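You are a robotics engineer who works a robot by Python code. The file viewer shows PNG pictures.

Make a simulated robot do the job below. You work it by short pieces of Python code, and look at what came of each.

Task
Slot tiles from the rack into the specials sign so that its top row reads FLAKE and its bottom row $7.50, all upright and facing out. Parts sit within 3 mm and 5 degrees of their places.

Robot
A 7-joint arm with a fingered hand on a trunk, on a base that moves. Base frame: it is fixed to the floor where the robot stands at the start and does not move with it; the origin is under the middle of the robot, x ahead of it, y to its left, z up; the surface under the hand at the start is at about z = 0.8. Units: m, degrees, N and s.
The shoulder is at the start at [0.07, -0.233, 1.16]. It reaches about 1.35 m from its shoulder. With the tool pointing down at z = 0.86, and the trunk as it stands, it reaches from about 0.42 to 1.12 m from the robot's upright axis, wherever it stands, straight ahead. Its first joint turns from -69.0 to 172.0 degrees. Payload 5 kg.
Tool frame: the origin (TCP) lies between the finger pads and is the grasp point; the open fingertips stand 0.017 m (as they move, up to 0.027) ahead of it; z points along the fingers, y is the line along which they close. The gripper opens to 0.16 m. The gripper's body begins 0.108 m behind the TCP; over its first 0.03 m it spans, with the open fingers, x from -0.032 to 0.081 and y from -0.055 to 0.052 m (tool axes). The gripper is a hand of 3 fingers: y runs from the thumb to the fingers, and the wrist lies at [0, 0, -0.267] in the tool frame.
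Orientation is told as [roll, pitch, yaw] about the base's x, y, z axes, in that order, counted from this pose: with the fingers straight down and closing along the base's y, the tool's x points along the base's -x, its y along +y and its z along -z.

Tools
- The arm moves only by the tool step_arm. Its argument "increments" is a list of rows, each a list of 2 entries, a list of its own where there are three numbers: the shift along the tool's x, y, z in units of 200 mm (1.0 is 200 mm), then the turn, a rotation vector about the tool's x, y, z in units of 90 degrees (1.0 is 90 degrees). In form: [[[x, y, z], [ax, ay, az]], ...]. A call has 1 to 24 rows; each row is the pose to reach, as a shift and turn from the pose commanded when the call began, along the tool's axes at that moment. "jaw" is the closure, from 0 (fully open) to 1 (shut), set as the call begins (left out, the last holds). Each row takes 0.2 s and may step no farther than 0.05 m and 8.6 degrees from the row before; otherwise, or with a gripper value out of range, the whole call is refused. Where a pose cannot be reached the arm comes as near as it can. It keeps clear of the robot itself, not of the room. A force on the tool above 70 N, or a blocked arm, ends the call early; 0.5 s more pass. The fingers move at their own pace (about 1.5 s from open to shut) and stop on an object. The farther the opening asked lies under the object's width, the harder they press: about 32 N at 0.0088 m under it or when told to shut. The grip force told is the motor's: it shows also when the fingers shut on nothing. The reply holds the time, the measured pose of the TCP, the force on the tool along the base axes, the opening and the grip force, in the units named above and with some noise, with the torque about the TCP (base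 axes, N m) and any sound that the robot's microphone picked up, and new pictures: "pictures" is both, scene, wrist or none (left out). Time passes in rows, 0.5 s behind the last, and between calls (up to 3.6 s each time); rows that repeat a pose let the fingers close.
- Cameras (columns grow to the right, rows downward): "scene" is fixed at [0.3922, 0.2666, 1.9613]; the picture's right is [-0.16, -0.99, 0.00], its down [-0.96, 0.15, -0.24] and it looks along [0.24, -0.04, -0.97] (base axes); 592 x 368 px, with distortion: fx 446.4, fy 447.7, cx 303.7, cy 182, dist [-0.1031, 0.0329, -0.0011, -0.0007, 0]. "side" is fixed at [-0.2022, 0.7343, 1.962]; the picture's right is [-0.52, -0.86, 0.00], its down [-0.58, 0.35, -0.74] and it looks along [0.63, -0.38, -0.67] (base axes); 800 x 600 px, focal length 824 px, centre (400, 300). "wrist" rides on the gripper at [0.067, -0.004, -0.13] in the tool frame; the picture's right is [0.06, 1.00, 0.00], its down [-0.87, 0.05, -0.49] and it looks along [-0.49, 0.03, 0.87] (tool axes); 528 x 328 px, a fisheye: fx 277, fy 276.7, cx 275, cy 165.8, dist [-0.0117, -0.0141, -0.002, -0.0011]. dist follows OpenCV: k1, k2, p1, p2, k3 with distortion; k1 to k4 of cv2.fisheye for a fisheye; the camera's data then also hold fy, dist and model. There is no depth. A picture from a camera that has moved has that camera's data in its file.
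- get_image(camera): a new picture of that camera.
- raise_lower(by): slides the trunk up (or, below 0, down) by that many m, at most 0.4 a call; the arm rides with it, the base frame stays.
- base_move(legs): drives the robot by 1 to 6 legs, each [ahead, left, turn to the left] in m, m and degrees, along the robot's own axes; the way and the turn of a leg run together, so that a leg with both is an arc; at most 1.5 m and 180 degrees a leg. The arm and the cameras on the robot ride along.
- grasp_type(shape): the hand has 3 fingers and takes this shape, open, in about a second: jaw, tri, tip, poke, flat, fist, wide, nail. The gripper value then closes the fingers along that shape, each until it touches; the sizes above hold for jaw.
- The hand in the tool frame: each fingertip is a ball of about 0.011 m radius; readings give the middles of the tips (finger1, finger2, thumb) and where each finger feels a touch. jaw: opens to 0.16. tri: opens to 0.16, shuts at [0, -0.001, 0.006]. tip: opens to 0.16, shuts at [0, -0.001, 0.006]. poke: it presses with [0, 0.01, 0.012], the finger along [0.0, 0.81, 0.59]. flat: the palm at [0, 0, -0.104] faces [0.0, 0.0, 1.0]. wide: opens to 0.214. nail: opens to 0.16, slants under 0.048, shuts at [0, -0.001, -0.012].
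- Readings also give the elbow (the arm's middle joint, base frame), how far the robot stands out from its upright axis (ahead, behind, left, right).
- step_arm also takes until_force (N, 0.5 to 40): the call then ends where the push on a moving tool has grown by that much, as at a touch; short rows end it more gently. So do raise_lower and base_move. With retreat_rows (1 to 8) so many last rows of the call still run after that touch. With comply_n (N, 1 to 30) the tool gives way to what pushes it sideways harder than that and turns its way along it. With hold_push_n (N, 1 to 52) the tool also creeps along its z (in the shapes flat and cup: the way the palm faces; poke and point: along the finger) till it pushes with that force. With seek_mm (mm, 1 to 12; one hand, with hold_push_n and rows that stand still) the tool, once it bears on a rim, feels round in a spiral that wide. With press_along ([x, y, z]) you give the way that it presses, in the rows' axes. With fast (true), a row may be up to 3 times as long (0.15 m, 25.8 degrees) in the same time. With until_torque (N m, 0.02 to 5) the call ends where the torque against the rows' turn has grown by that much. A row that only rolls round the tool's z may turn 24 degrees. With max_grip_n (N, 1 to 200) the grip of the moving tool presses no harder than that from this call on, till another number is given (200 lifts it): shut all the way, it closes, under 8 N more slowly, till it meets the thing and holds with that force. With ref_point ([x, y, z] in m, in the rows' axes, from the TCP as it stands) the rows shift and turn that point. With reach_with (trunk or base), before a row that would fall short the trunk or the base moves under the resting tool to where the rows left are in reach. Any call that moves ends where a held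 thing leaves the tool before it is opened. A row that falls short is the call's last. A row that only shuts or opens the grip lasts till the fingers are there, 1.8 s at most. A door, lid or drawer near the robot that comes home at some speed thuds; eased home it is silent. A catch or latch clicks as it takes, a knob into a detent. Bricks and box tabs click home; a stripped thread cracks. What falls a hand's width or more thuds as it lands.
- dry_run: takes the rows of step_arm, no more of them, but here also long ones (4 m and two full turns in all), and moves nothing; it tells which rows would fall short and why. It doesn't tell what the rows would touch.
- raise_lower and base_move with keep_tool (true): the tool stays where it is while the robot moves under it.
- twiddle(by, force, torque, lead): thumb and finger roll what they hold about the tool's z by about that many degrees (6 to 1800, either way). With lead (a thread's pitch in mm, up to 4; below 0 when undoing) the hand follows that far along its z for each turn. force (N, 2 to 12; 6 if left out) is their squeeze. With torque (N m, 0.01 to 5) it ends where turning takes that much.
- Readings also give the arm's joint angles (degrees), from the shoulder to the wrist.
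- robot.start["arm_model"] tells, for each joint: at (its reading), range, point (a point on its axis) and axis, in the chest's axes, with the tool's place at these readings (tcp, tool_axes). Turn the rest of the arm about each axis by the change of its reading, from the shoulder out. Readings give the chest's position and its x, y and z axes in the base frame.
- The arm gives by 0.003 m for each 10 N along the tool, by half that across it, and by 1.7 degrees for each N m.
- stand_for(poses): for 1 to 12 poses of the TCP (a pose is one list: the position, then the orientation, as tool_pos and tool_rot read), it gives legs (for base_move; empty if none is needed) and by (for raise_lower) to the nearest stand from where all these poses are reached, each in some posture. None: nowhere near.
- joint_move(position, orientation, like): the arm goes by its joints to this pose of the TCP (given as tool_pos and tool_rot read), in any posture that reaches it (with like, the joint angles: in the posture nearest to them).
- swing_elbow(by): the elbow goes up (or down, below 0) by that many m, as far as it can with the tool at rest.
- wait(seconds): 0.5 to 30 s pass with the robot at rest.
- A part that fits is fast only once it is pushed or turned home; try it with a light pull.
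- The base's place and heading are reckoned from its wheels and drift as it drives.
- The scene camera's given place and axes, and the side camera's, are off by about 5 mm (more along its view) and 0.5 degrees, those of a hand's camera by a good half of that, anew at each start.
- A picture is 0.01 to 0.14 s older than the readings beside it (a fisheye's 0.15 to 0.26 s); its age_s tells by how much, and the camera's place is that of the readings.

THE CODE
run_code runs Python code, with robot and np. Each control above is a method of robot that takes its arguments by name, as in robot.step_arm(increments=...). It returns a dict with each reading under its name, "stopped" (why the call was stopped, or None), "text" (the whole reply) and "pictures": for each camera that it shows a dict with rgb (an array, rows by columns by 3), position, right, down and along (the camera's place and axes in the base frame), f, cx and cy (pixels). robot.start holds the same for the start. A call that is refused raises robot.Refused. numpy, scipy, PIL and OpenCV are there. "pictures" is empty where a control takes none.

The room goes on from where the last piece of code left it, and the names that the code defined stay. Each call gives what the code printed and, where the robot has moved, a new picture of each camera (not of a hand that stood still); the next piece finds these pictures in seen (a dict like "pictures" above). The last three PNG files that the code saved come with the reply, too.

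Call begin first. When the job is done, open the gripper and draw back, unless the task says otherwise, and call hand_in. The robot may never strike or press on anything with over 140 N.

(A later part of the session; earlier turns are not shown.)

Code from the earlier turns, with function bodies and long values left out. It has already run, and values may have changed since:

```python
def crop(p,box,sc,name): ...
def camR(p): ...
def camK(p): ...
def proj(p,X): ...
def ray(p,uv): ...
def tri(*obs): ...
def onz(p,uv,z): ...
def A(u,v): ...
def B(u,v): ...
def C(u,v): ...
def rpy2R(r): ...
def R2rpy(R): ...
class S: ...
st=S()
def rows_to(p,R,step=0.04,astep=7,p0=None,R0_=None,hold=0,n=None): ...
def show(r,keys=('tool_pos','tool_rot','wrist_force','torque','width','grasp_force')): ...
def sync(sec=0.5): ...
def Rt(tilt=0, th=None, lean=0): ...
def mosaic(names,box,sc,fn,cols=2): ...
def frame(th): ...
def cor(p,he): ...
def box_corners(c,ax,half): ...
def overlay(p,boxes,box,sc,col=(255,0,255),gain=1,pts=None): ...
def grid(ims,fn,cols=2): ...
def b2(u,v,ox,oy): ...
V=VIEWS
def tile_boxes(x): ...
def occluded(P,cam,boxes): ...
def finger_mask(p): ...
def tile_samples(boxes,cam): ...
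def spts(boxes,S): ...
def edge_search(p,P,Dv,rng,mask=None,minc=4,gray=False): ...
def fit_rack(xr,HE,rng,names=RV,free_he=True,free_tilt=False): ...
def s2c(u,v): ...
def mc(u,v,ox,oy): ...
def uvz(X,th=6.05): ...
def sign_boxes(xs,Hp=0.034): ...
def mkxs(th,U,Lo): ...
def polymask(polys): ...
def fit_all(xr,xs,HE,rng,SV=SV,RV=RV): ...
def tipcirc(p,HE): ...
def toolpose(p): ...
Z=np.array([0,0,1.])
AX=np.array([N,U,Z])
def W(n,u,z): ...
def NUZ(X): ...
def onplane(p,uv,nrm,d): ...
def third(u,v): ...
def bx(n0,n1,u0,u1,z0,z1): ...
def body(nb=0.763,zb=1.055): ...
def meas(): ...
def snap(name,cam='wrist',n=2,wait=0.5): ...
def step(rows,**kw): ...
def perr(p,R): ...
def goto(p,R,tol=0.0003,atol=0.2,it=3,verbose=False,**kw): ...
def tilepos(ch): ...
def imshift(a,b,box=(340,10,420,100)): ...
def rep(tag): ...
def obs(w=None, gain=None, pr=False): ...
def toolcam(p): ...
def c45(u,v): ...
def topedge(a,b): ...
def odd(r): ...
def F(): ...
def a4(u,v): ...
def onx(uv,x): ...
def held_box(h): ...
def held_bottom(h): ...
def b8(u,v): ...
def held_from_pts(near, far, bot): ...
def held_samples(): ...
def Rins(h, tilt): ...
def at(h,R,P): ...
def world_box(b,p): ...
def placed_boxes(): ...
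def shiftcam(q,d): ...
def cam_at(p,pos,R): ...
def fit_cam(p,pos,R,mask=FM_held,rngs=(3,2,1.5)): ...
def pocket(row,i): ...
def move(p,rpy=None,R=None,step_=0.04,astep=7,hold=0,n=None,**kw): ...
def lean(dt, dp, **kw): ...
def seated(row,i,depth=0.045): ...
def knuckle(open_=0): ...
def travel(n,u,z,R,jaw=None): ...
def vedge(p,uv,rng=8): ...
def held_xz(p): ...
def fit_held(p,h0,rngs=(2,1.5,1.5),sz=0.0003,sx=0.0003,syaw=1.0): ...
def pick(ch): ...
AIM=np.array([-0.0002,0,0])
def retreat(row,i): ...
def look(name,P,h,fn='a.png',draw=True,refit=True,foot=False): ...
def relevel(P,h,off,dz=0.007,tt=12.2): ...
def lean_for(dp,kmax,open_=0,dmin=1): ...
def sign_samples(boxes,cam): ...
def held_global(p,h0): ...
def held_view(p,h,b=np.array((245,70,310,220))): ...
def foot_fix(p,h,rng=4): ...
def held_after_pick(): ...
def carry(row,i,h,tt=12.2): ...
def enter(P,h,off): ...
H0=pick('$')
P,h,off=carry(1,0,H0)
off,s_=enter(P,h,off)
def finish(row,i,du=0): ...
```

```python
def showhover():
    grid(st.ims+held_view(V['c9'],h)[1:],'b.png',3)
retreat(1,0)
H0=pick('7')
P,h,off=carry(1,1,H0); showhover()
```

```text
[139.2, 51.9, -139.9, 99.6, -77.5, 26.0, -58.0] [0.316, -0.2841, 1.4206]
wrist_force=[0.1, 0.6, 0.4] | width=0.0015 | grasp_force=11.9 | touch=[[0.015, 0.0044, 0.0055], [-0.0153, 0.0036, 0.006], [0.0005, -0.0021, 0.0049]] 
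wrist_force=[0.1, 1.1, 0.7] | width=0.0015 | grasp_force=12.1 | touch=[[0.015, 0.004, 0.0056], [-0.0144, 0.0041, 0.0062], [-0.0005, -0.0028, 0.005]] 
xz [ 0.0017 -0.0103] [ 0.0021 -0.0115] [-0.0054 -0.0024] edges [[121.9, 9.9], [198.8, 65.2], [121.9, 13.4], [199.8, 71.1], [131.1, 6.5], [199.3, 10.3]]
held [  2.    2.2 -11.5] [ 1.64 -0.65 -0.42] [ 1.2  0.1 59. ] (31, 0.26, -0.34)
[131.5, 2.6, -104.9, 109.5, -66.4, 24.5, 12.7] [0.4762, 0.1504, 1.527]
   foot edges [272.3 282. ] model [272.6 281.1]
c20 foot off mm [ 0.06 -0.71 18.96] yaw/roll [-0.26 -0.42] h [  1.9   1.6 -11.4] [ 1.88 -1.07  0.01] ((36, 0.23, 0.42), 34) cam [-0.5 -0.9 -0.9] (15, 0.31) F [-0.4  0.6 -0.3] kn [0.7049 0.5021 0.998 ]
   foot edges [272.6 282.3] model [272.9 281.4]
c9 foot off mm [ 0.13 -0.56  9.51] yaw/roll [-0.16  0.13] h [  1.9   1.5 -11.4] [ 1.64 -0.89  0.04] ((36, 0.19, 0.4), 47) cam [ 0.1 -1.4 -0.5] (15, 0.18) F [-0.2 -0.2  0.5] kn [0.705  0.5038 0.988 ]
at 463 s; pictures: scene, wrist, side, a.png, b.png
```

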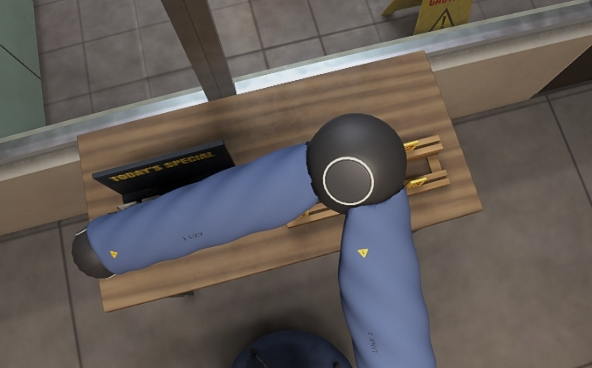

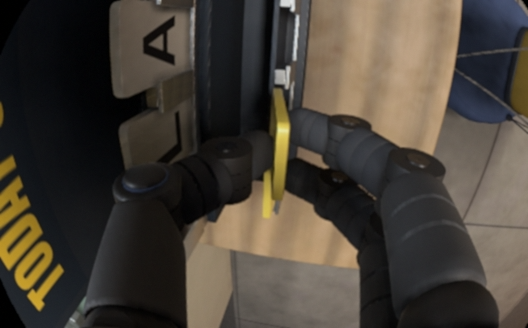

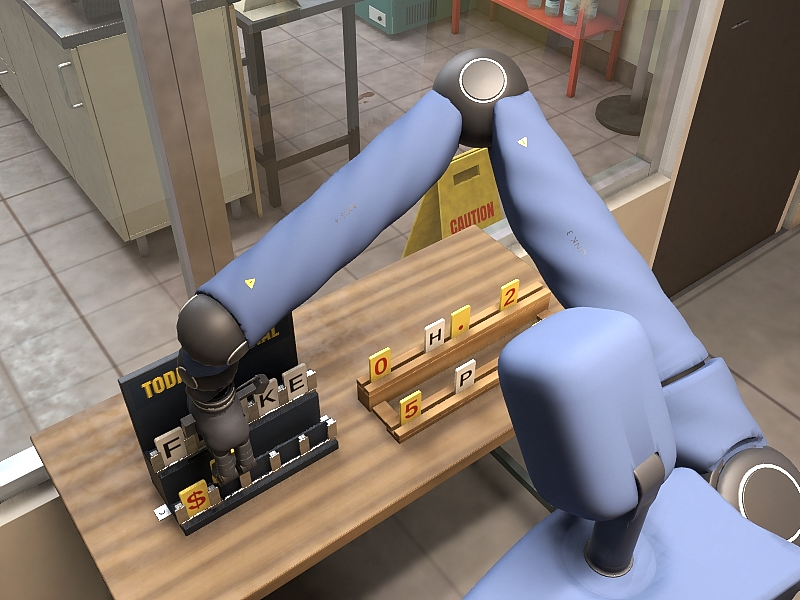

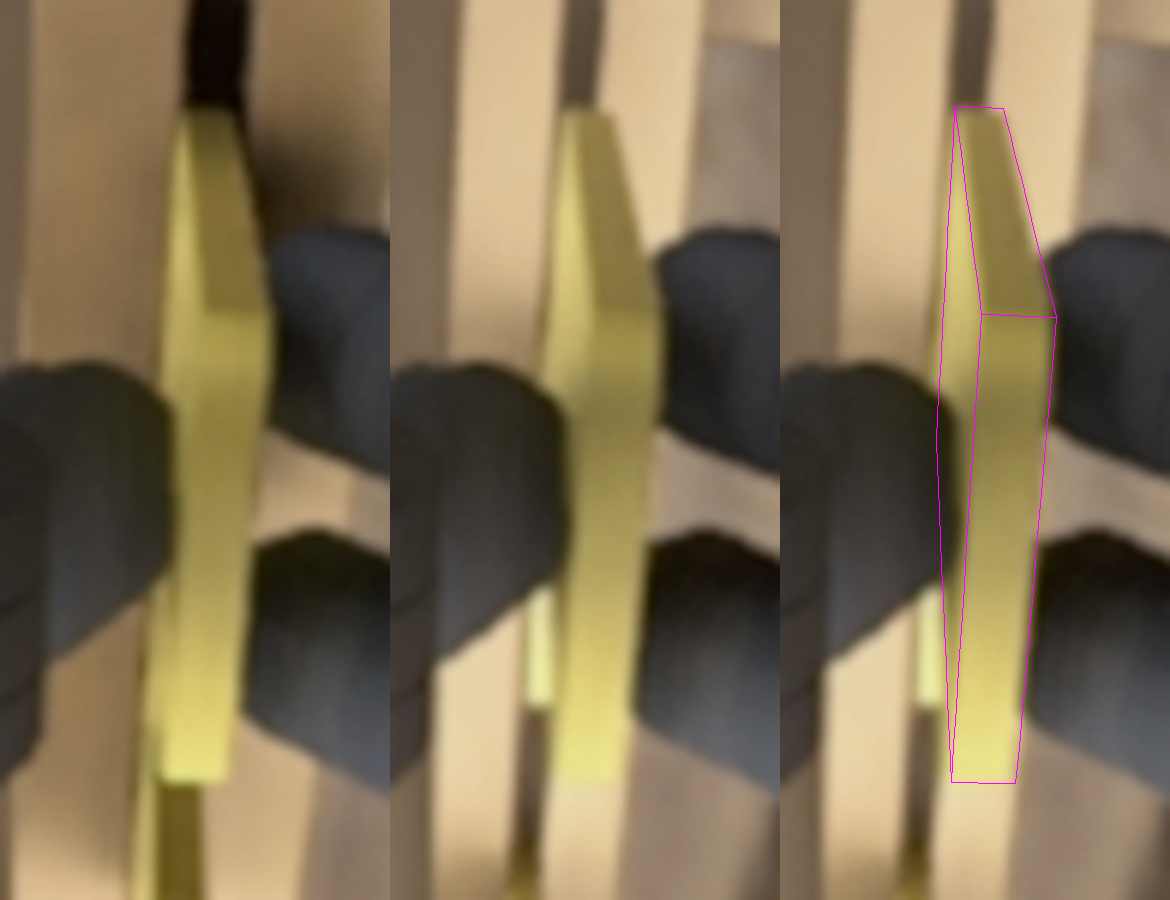

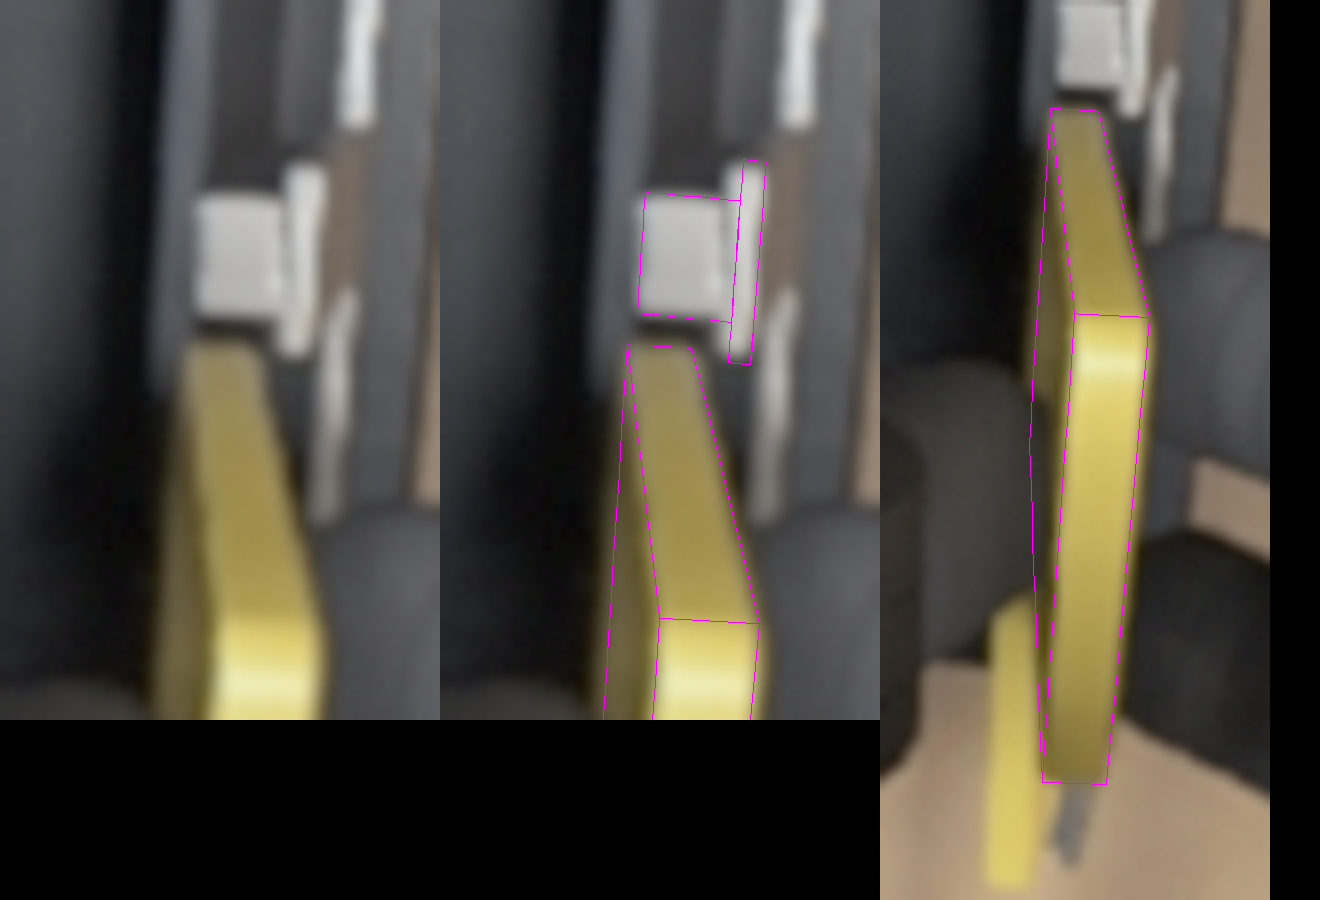

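```python
AIM=np.array([-0.0001,-0.0004,0])
off,s_=enter(P,h,off)
```

```text
e3 foot off mm [ 0.07 -0.17  3.03] yaw/roll [-0.18  0.15] h [  1.9   1.5 -11.4] [ 1.64 -0.89  0.04] None cam [ 0.2 -1.2 -0.6] (15, 0.18) F [ 0.1  0.1 -0.1] kn [0.7048 0.504  0.9816]
e-5 foot off mm [ 0.91 -0.26 -5.14] yaw/roll [-0.09  0.19] h [  1.9   1.4 -11.4] [ 2.11 -0.89 -0.08] (34, 0.16, 0.31) cam [ 0.1 -1.1 -0.8] (12, 0.21) F [ 0.3  0.4 -0.1] kn [0.7051 0.5039 0.9735]
at 466 s; pictures: scene, wrist, side, b.png
```

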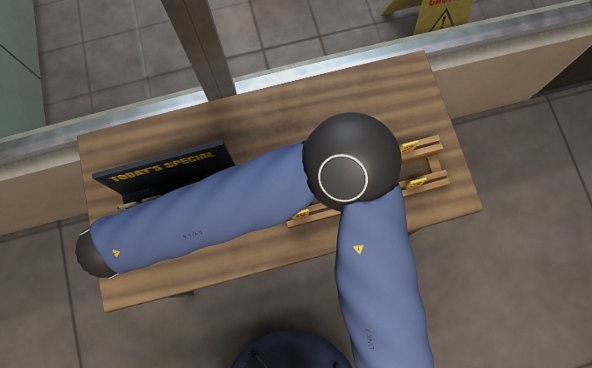

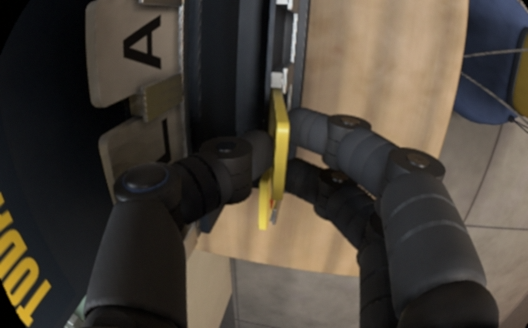

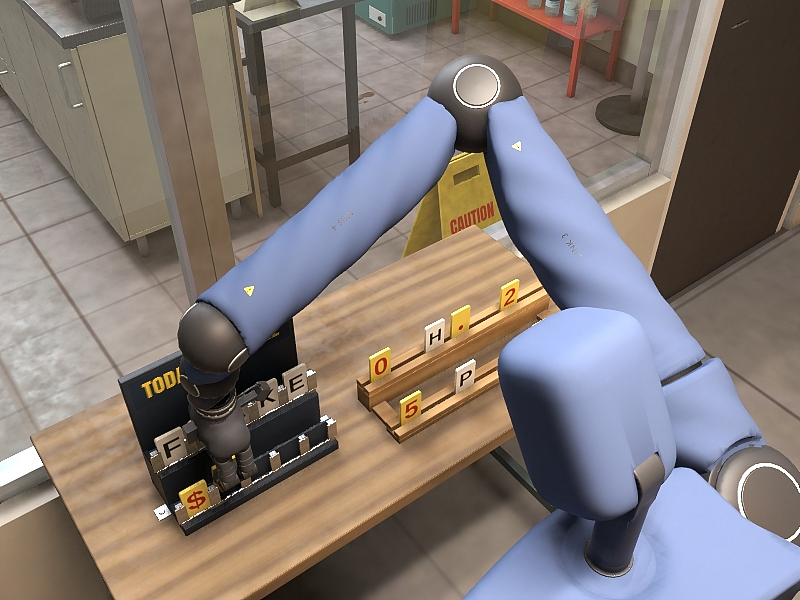

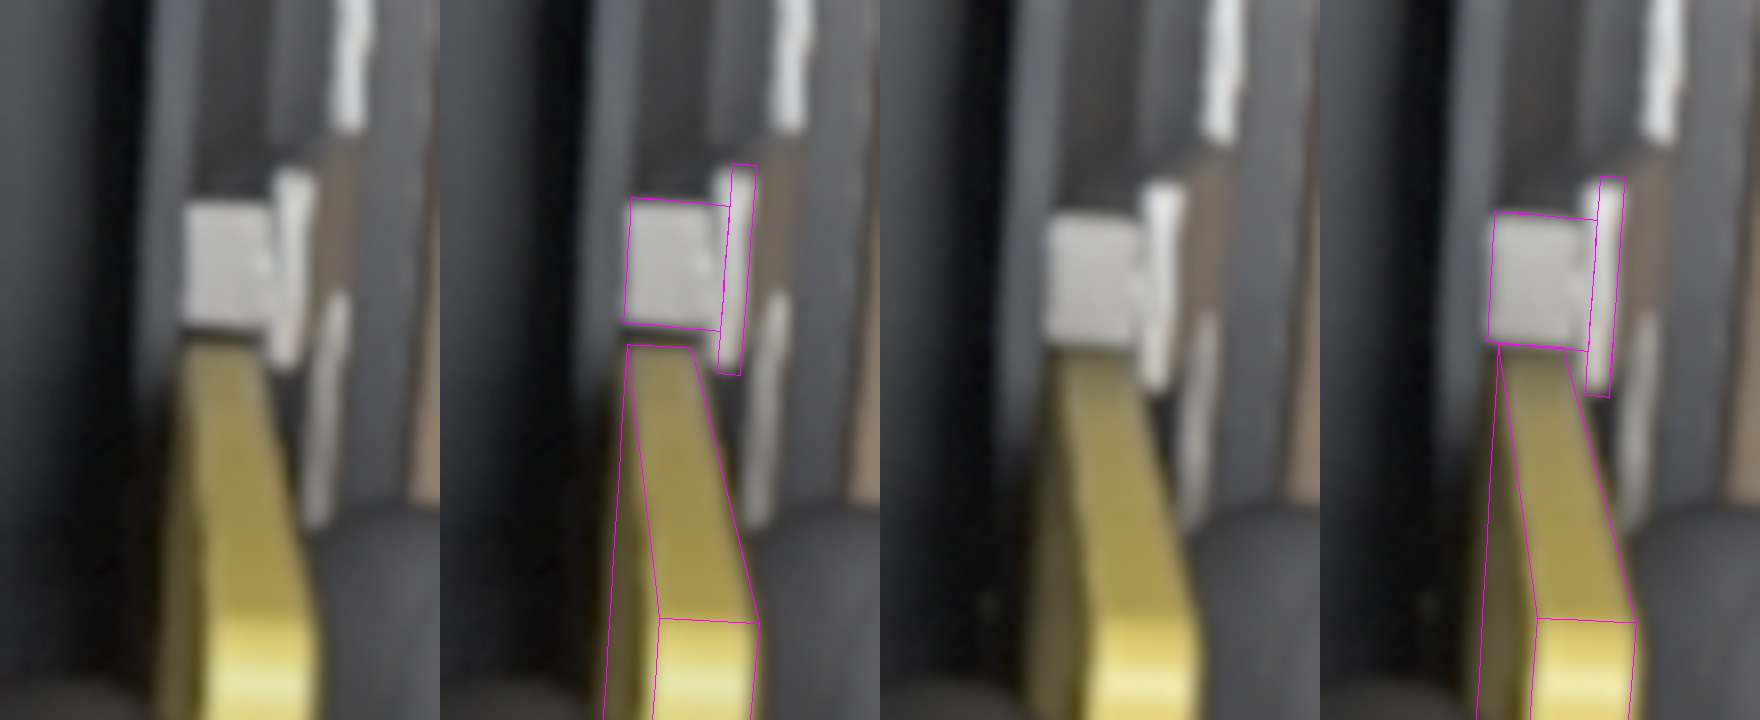

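```python
finish(1,1)
```

```text
grip off -0.00999096826638346
F [-0.3962 -0.862   2.5   ] [[0.0149, 0.0041, 0.0054], [-0.0146, 0.0036, 0.0058], [0.0, -0.0029, 0.0048]]
F [-0.0369 -1.8973  5.1   ] [[0.0151, 0.0025, 0.0063], [-0.015, 0.0031, 0.0064], [0.0002, -0.0036, 0.0052]] [0.7037 0.5039 0.9711]
F [-0.2111  0.0935 -0.23  ] None [0.7074 0.5039 0.974 ] [] [-16.4, 1.1, 95.8]
at 470 s; pictures: scene, wrist, side, a.png
```

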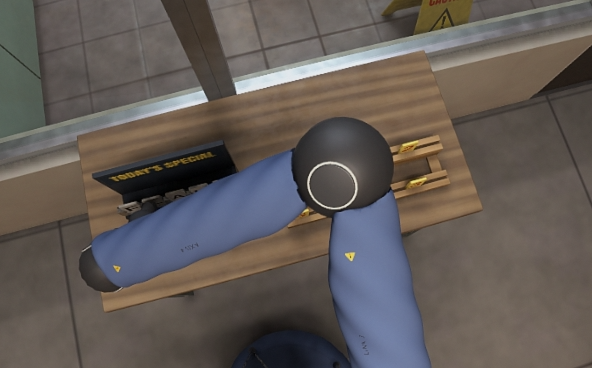

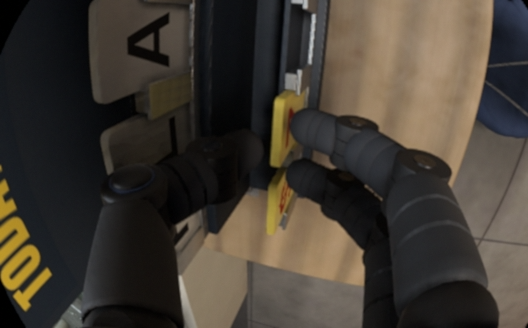

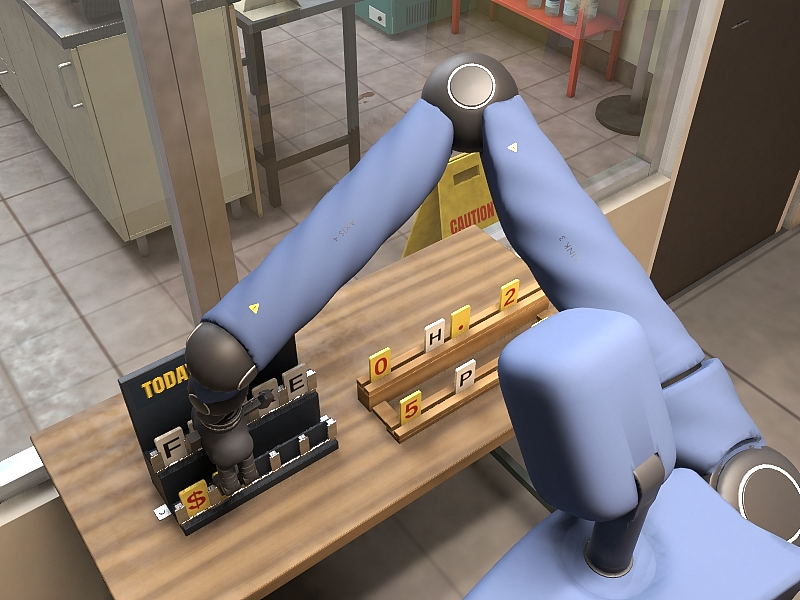

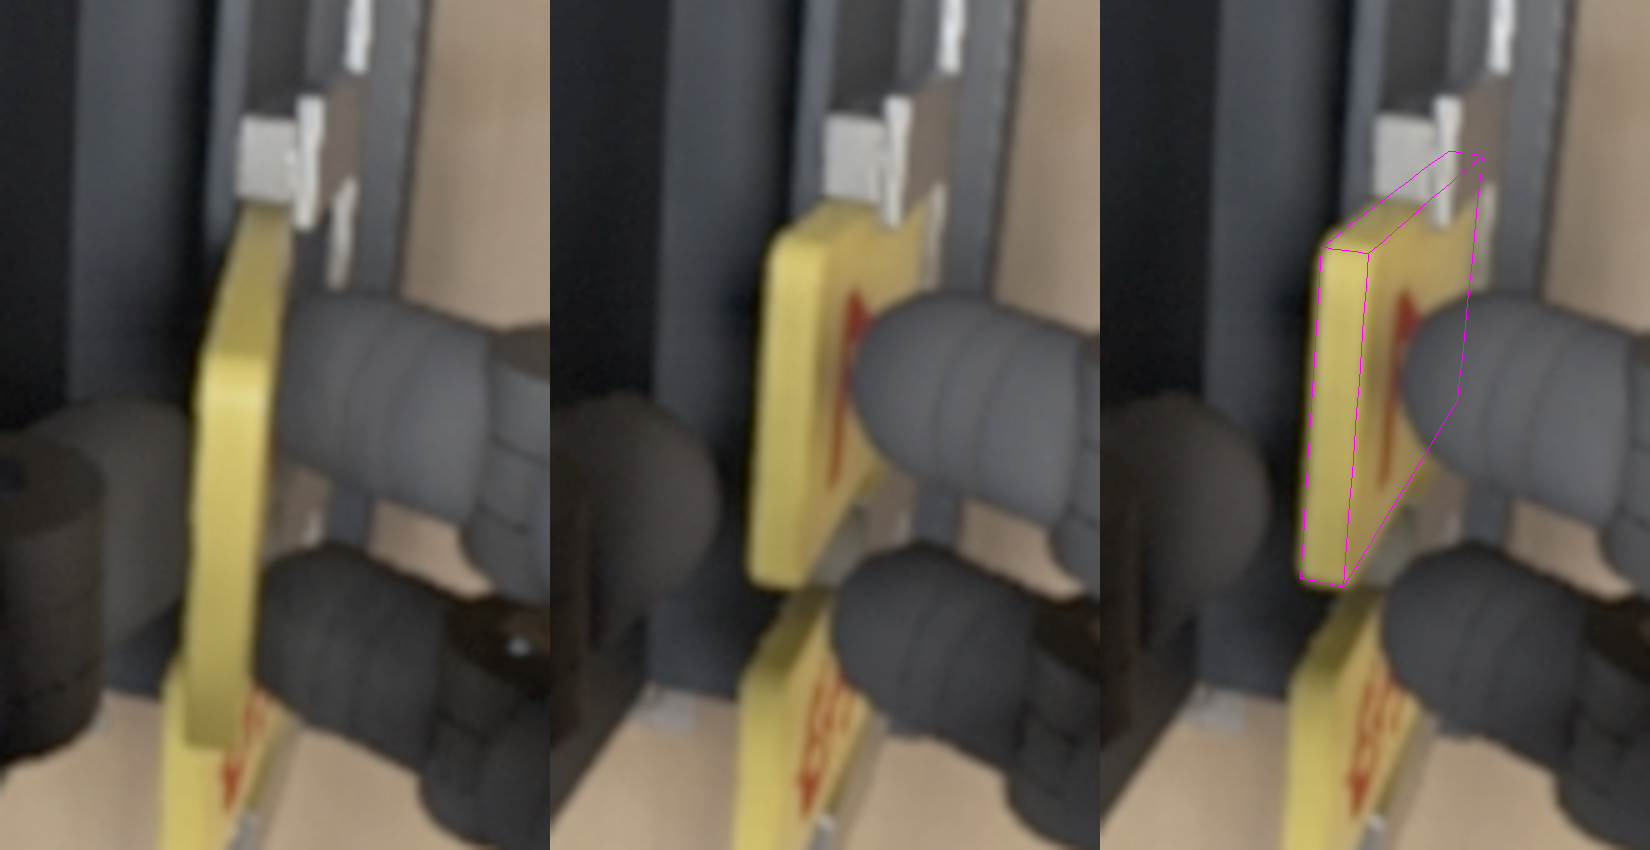

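```python
def finish(row,i,du=0):
    k0=0.763 if row==0 else 0.7105; n0=NUZ(pocket(row,i))[0]
    gn=lambda: NUZ(st.p+st.R@np.array([0,0,0.005]))[0]
    print('grip off',gn()-n0)
    dp=W(max(0.0022,n0-0.0095-gn()),du,-0.002); r=lean(lean_for(dp,k0-0.004,dmin=2),dp,n=2,max_grip_n=6); print('F',AX@np.array(r['wrist_force']),r.get('touch'))
    dp=W(0.0022,0,-0.003); r=lean(lean_for(dp,k0-0.0065),dp,n=3); p=snap('f0'); print('F',AX@np.array(st.last['mean force']),st.last.get('touch'),knuckle())
    dp=W(np.clip(n0-0.0045-gn(),0.001,0.004),0,0); r=lean(lean_for(dp,k0-0.003,0.004),dp,n=2,hold=1,jaw=0.92); p=snap('f1'); print('F',AX@np.array(st.last['mean force']),st.last.get('touch'),knuckle(0.004),odd(r),st.last['tool_rot'])
    q,d,e=fit_cam(p,st.p,st.R)
    b=np.array((230,50,340,220))
    grid([overlay(V['f0'],[],b,5,gain=1.5),overlay(p,[],b,5,gain=1.5),overlay(q,[seated(row,i)],b,5,gain=1.5)],'a.png',3)
retreat(1,1)
H0=pick('.')
P,h,off=carry(1,2,H0); showhover()
```

```text
[134.9, 43.2, -130.0, 110.2, -73.4, 26.5, -36.3] [0.3728, -0.2225, 1.4455]
wrist_force=[0.2, 0.9, 0.2] | width=0.003 | grasp_force=12.1 | touch=[[0.0153, 0.0042, 0.0059], [-0.0149, 0.0026, 0.0063], [0.0004, -0.0017, 0.0048]] 
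wrist_force=[-0.4, 0.1, -0.4] | width=0.0032 | grasp_force=12.4 | touch=[[0.015, 0.0033, 0.0063], [-0.0157, 0.0031, 0.0063], [-0.0001, -0.0017, 0.0045]] 
xz [ 0.0021 -0.0115] [ 0.0015 -0.0116] [ 0.0019 -0.012 ] edges [[121.9, 20.8], [199.8, 59.1], [123.1, 13.7], [200.8, 47.3], [122.6, 10.8], [200.8, 11.7]]
held [  1.5   1.6 -11.6] [ 2.18 -0.68  0.76] [ 0.7 -1.1 58.9] (31, 0.21, -0.52)
[132.7, 8.2, -107.0, 114.0, -65.4, 24.5, 9.9] [0.4677, 0.0981, 1.5326]
   foot edges [271.6 281.8] model [272.4 280.9]
c20 foot off mm [ 1.12  0.17 20.09] yaw/roll [ 0.42 -0.69] h [  1.5   1.5 -11.5] [ 2.29 -1.36  0.83] ((34, 0.22, 0.25), 20) cam [ 0.8 -0.8  0.2] (17, 0.24) F [ 0.1 -0.2 -0.1] kn [0.7052 0.4471 0.9974]
   foot edges [272.2 281.7] model [272.5 281. ]
c9 foot off mm [-1.51 -0.86  8.79] yaw/roll [0.08 0.06] h [  1.6   1.4 -11.5] [ 2.18 -1.24  1.15] ((34, 0.17, 0.2), 44) cam [-0.1 -1.1 -0.1] (13, 0.32) F [-0.2 -0.3 -0.1] kn [0.704  0.4479 0.9863]
at 511 s; pictures: scene, wrist, side, a.png, b.png
```

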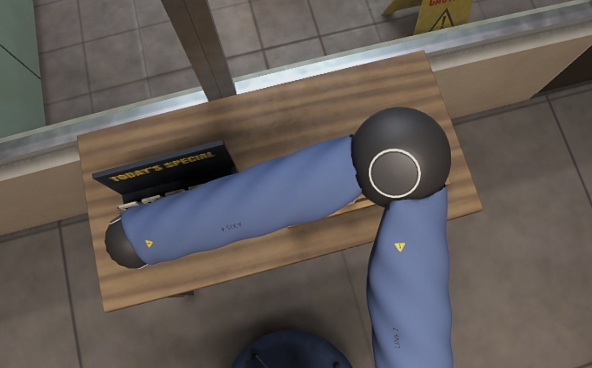

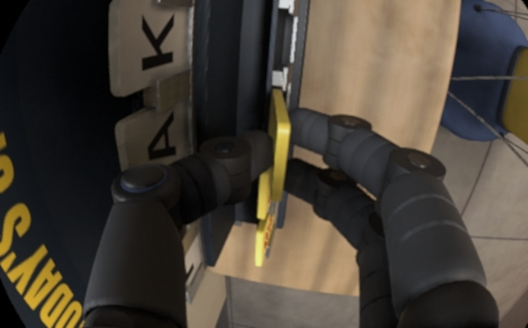

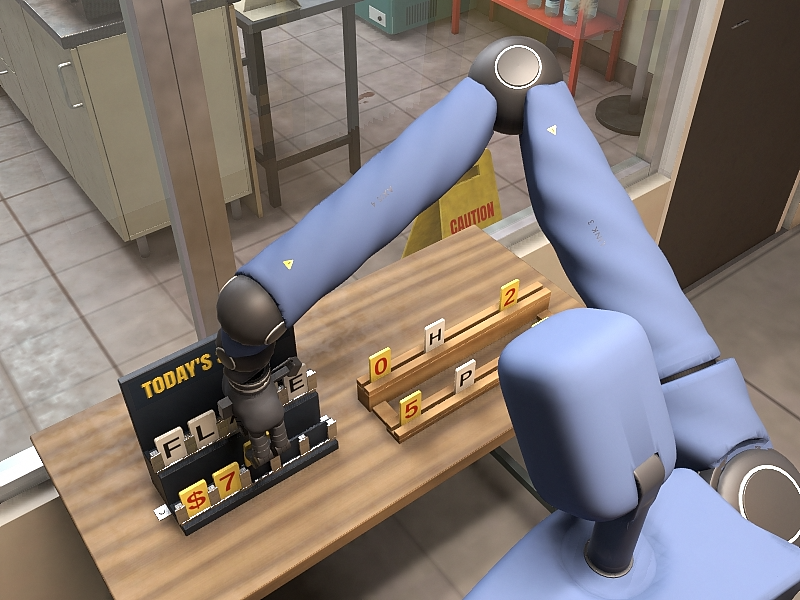

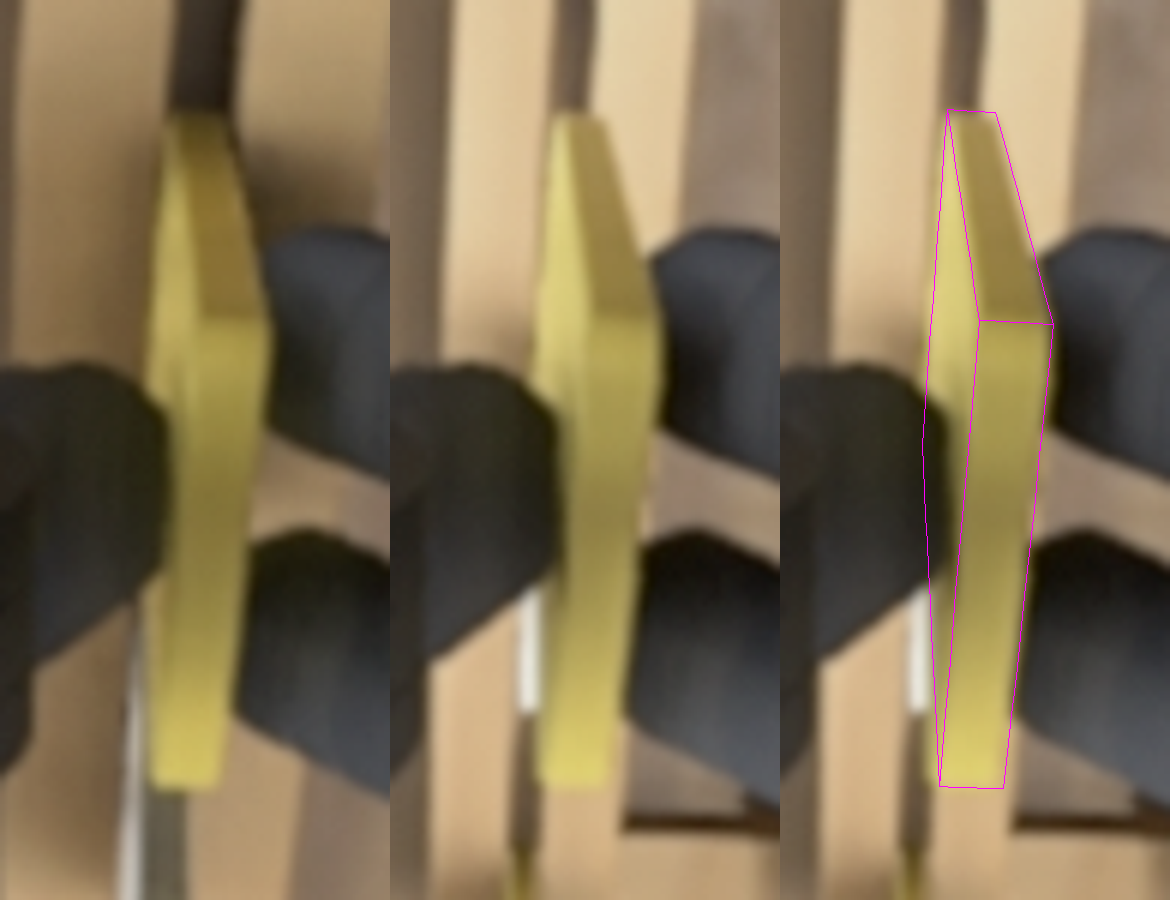

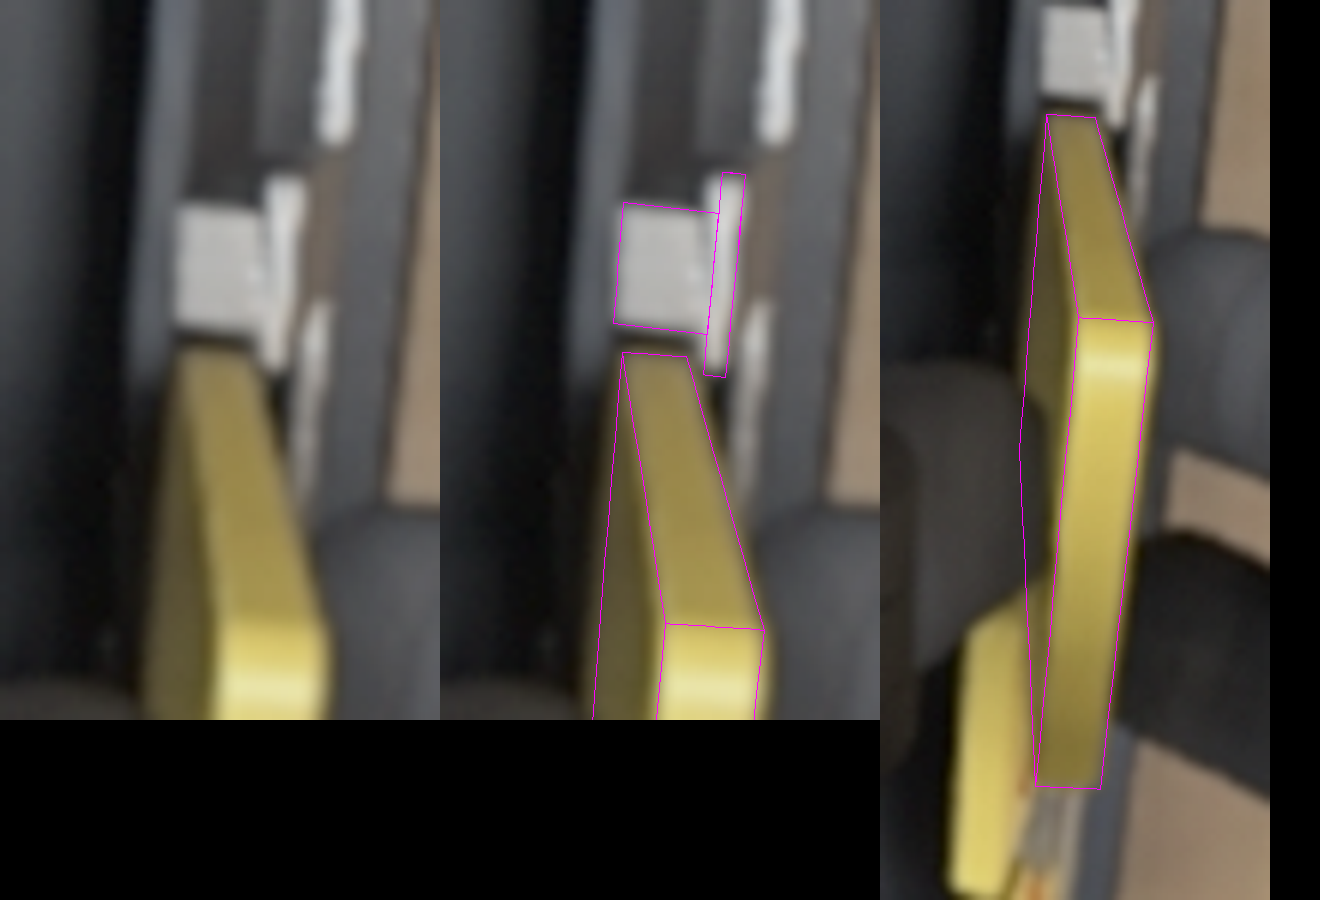

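```python
off,s_=enter(P,h,off)
```

```text
e3 foot off mm [-0.29 -0.8   3.17] yaw/roll [0.01 0.05] h [  1.6   1.4 -11.5] [ 2.18 -1.24  1.15] None cam [-0.  -1.3 -0.1] (12, 0.35) F [ 0.  -0.2 -0.2] kn [0.7051 0.4481 0.9807]
e-5 foot off mm [ 1.17  0.29 -5.9 ] yaw/roll [-0.09  0.12] h [  1.4   1.3 -11.5] [ 2.48 -1.24  0.92] (31, 0.22, 0.2) cam [ 0.2 -0.9 -0.9] (10, 0.11) F [ 0.3 -0.2  0.2] kn [0.7057 0.4489 0.9723]
at 514 s; pictures: scene, wrist, side, b.png
```

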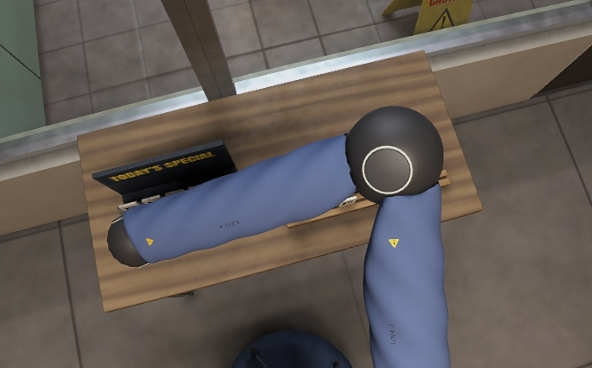

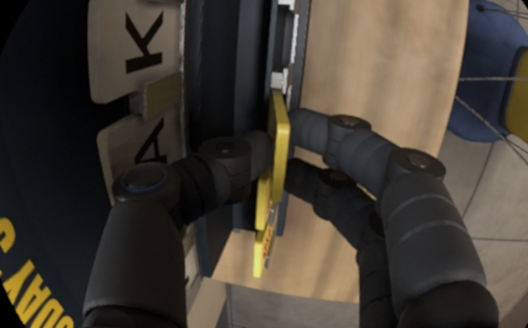

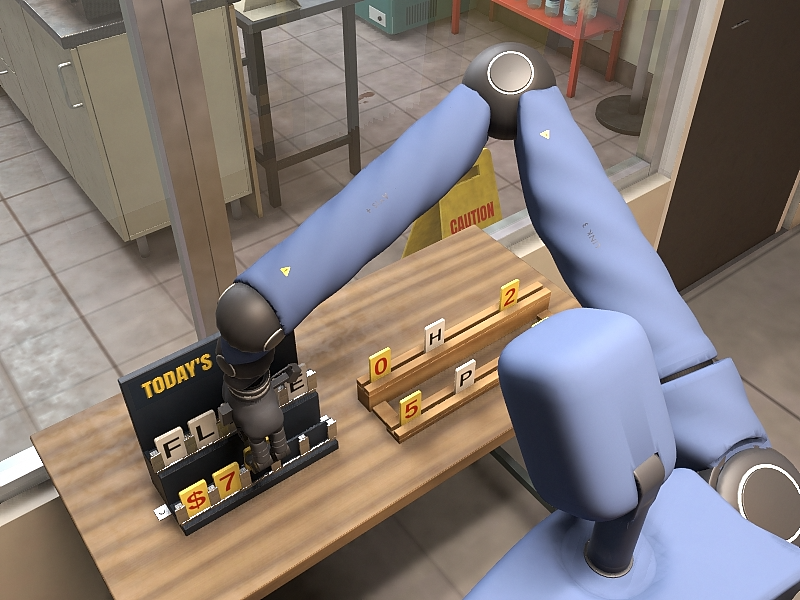

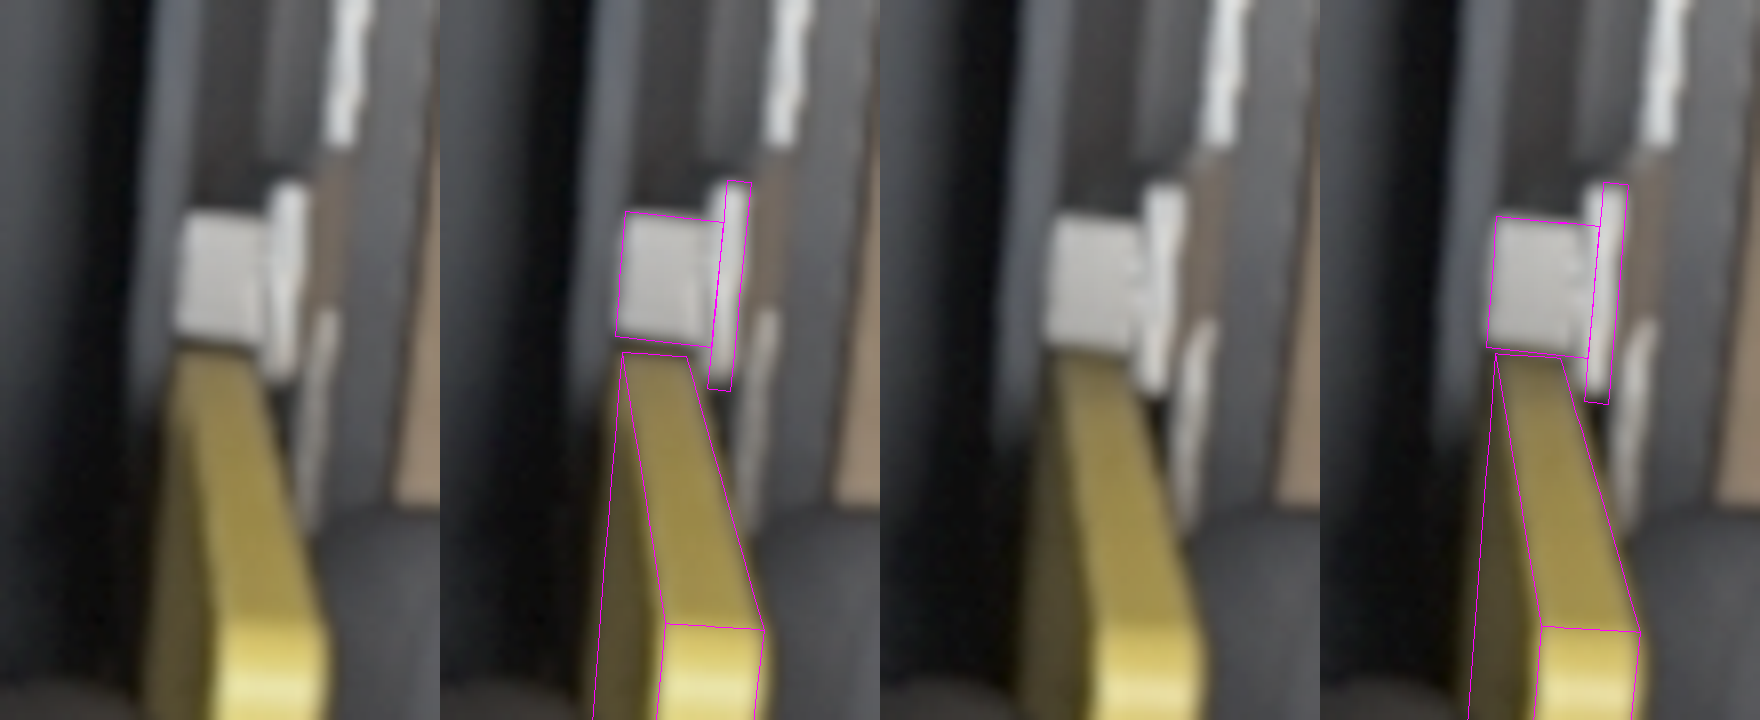

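```python
finish(1,2,du=-0.0006)
```

```text
grip off -0.009993025892622076
F [ 0.0558 -0.4085  0.2   ] [[0.0143, 0.0029, 0.0057], [-0.0148, 0.0031, 0.0061], [0.0003, -0.0031, 0.0052]]
F [-0.5218 -0.3553  1.49  ] [[0.0148, 0.0043, 0.0066], [-0.0144, 0.0029, 0.008], [-0.0003, -0.0029, 0.0044]] [0.7039 0.4483 0.9712]
F [ 0.0417  0.1966 -0.26  ] None [0.7073 0.4484 0.9732] [] [-16.5, 1.8, 96.8]
at 518 s; pictures: scene, wrist, side, a.png
```

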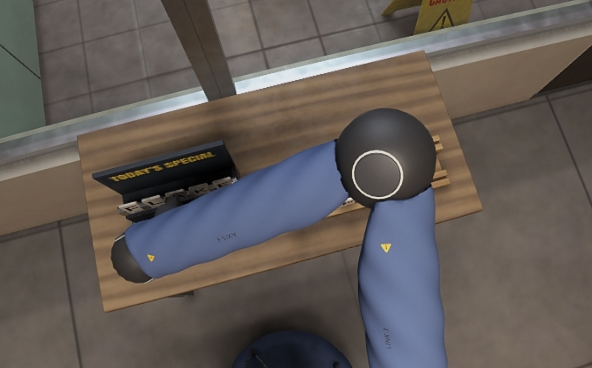

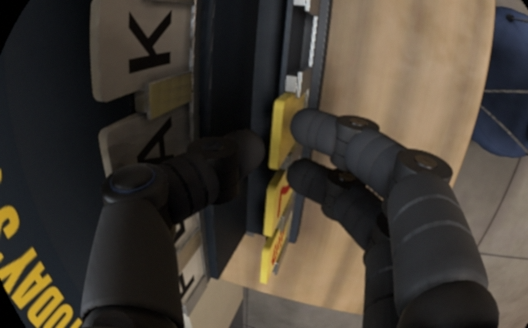

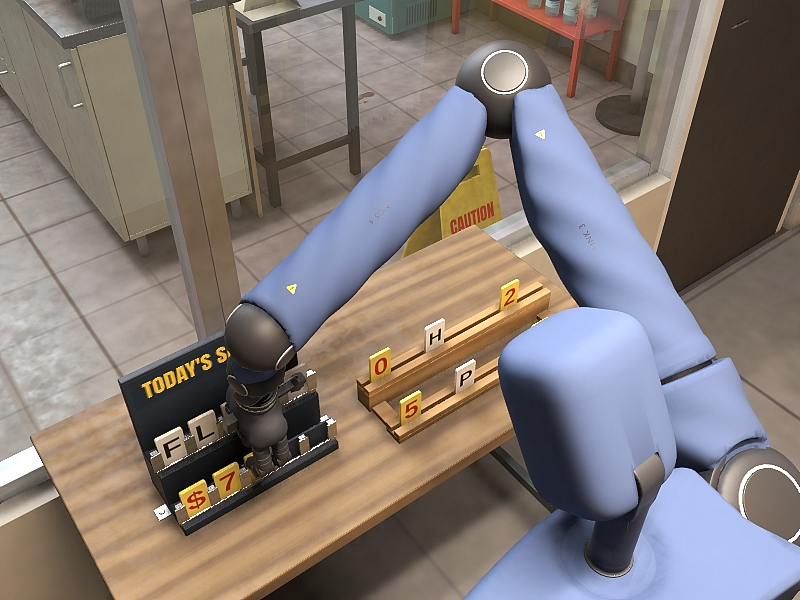

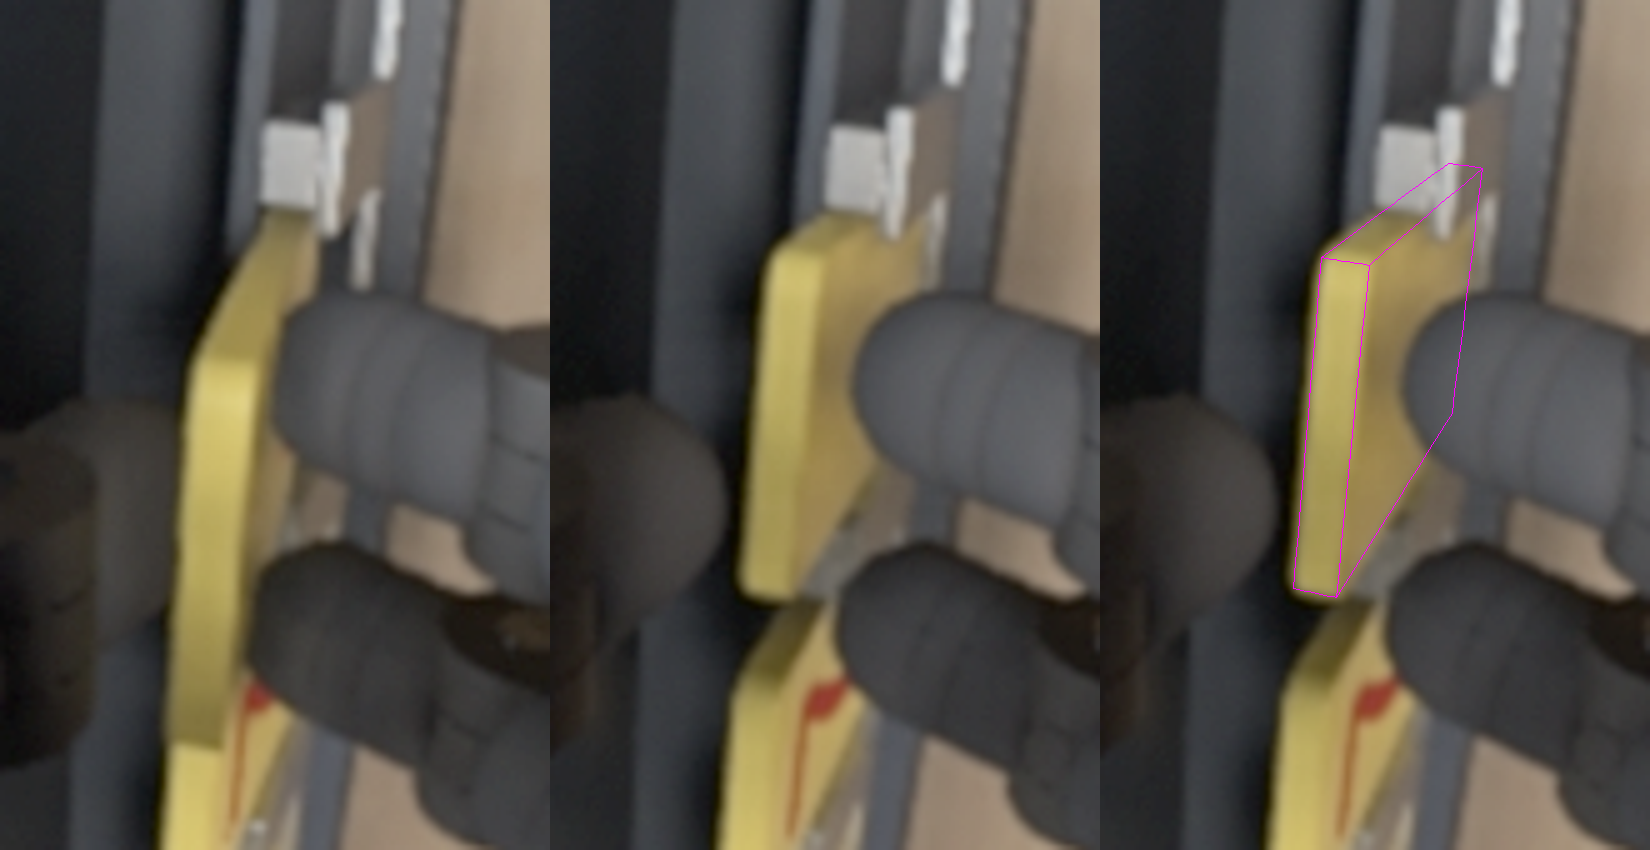

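```python
retreat(1,2)
H0=pick('5')
P,h,off=carry(1,3,H0); showhover()
```

```text
[132.8, 34.6, -118.7, 125.5, -67.8, 26.3, -8.2] [0.4172, -0.1489, 1.4747]
wrist_force=[-0.6, -0.3, 0.1] | width=0.0016 | grasp_force=12.1 | touch=[[0.0144, 0.0042, 0.006], [-0.0149, 0.0019, 0.0054], [0.0002, -0.0027, 0.0047]] 
wrist_force=[-0.2, 0.1, -0.3] | width=0.0016 | grasp_force=12.2 | touch=[[0.0156, 0.0047, 0.0059], [-0.0149, 0.0018, 0.0055], [-0.0006, -0.0023, 0.0052]] 
xz [ 0.0006 -0.0104] [ 0.0007 -0.0107] [ 0.0003 -0.0102] edges [[124.1, 22.9], [200.6, 12.1], [124.1, 22.1], [200.8, 11.0], [124.6, 21.8], [200.8, 13.3]]
held [  0.6   0.9 -10.7] [ 2.46 -0.7   2.09] [-0.2 -2.2 59.7] (32, 0.21, -0.11)
[132.9, 13.2, -108.4, 117.2, -66.1, 24.0, 5.9] [0.4666, 0.0466, 1.527]
   foot edges [270.9 280.9] model [271.9 280.3]
c20 foot off mm [ 0.71 -1.06 19.49] yaw/roll [0.43 0.26] h [  0.6   0.5 -10.7] [ 2.28 -0.58  1.94] ((35, 0.21, 0.41), 30) cam [ 0.4 -0.7 -0.4] (20, 0.24) F [0.2 0.  0. ] kn [0.7045 0.3917 0.9979]
   foot edges [271.2 281.1] model [271.9 280.3]
c9 foot off mm [ 0.37 -0.34  9.08] yaw/roll [0.46 0.07] h [  0.6   0.6 -10.7] [ 2.09 -0.46  1.87] ((35, 0.21, 0.37), 43) cam [ 1.  -0.7 -0.3] (17, 0.36) F [-0.1  0.3  0.2] kn [0.7032 0.3916 0.9875]
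at 556 s; pictures: scene, wrist, side, a.png, b.png
```

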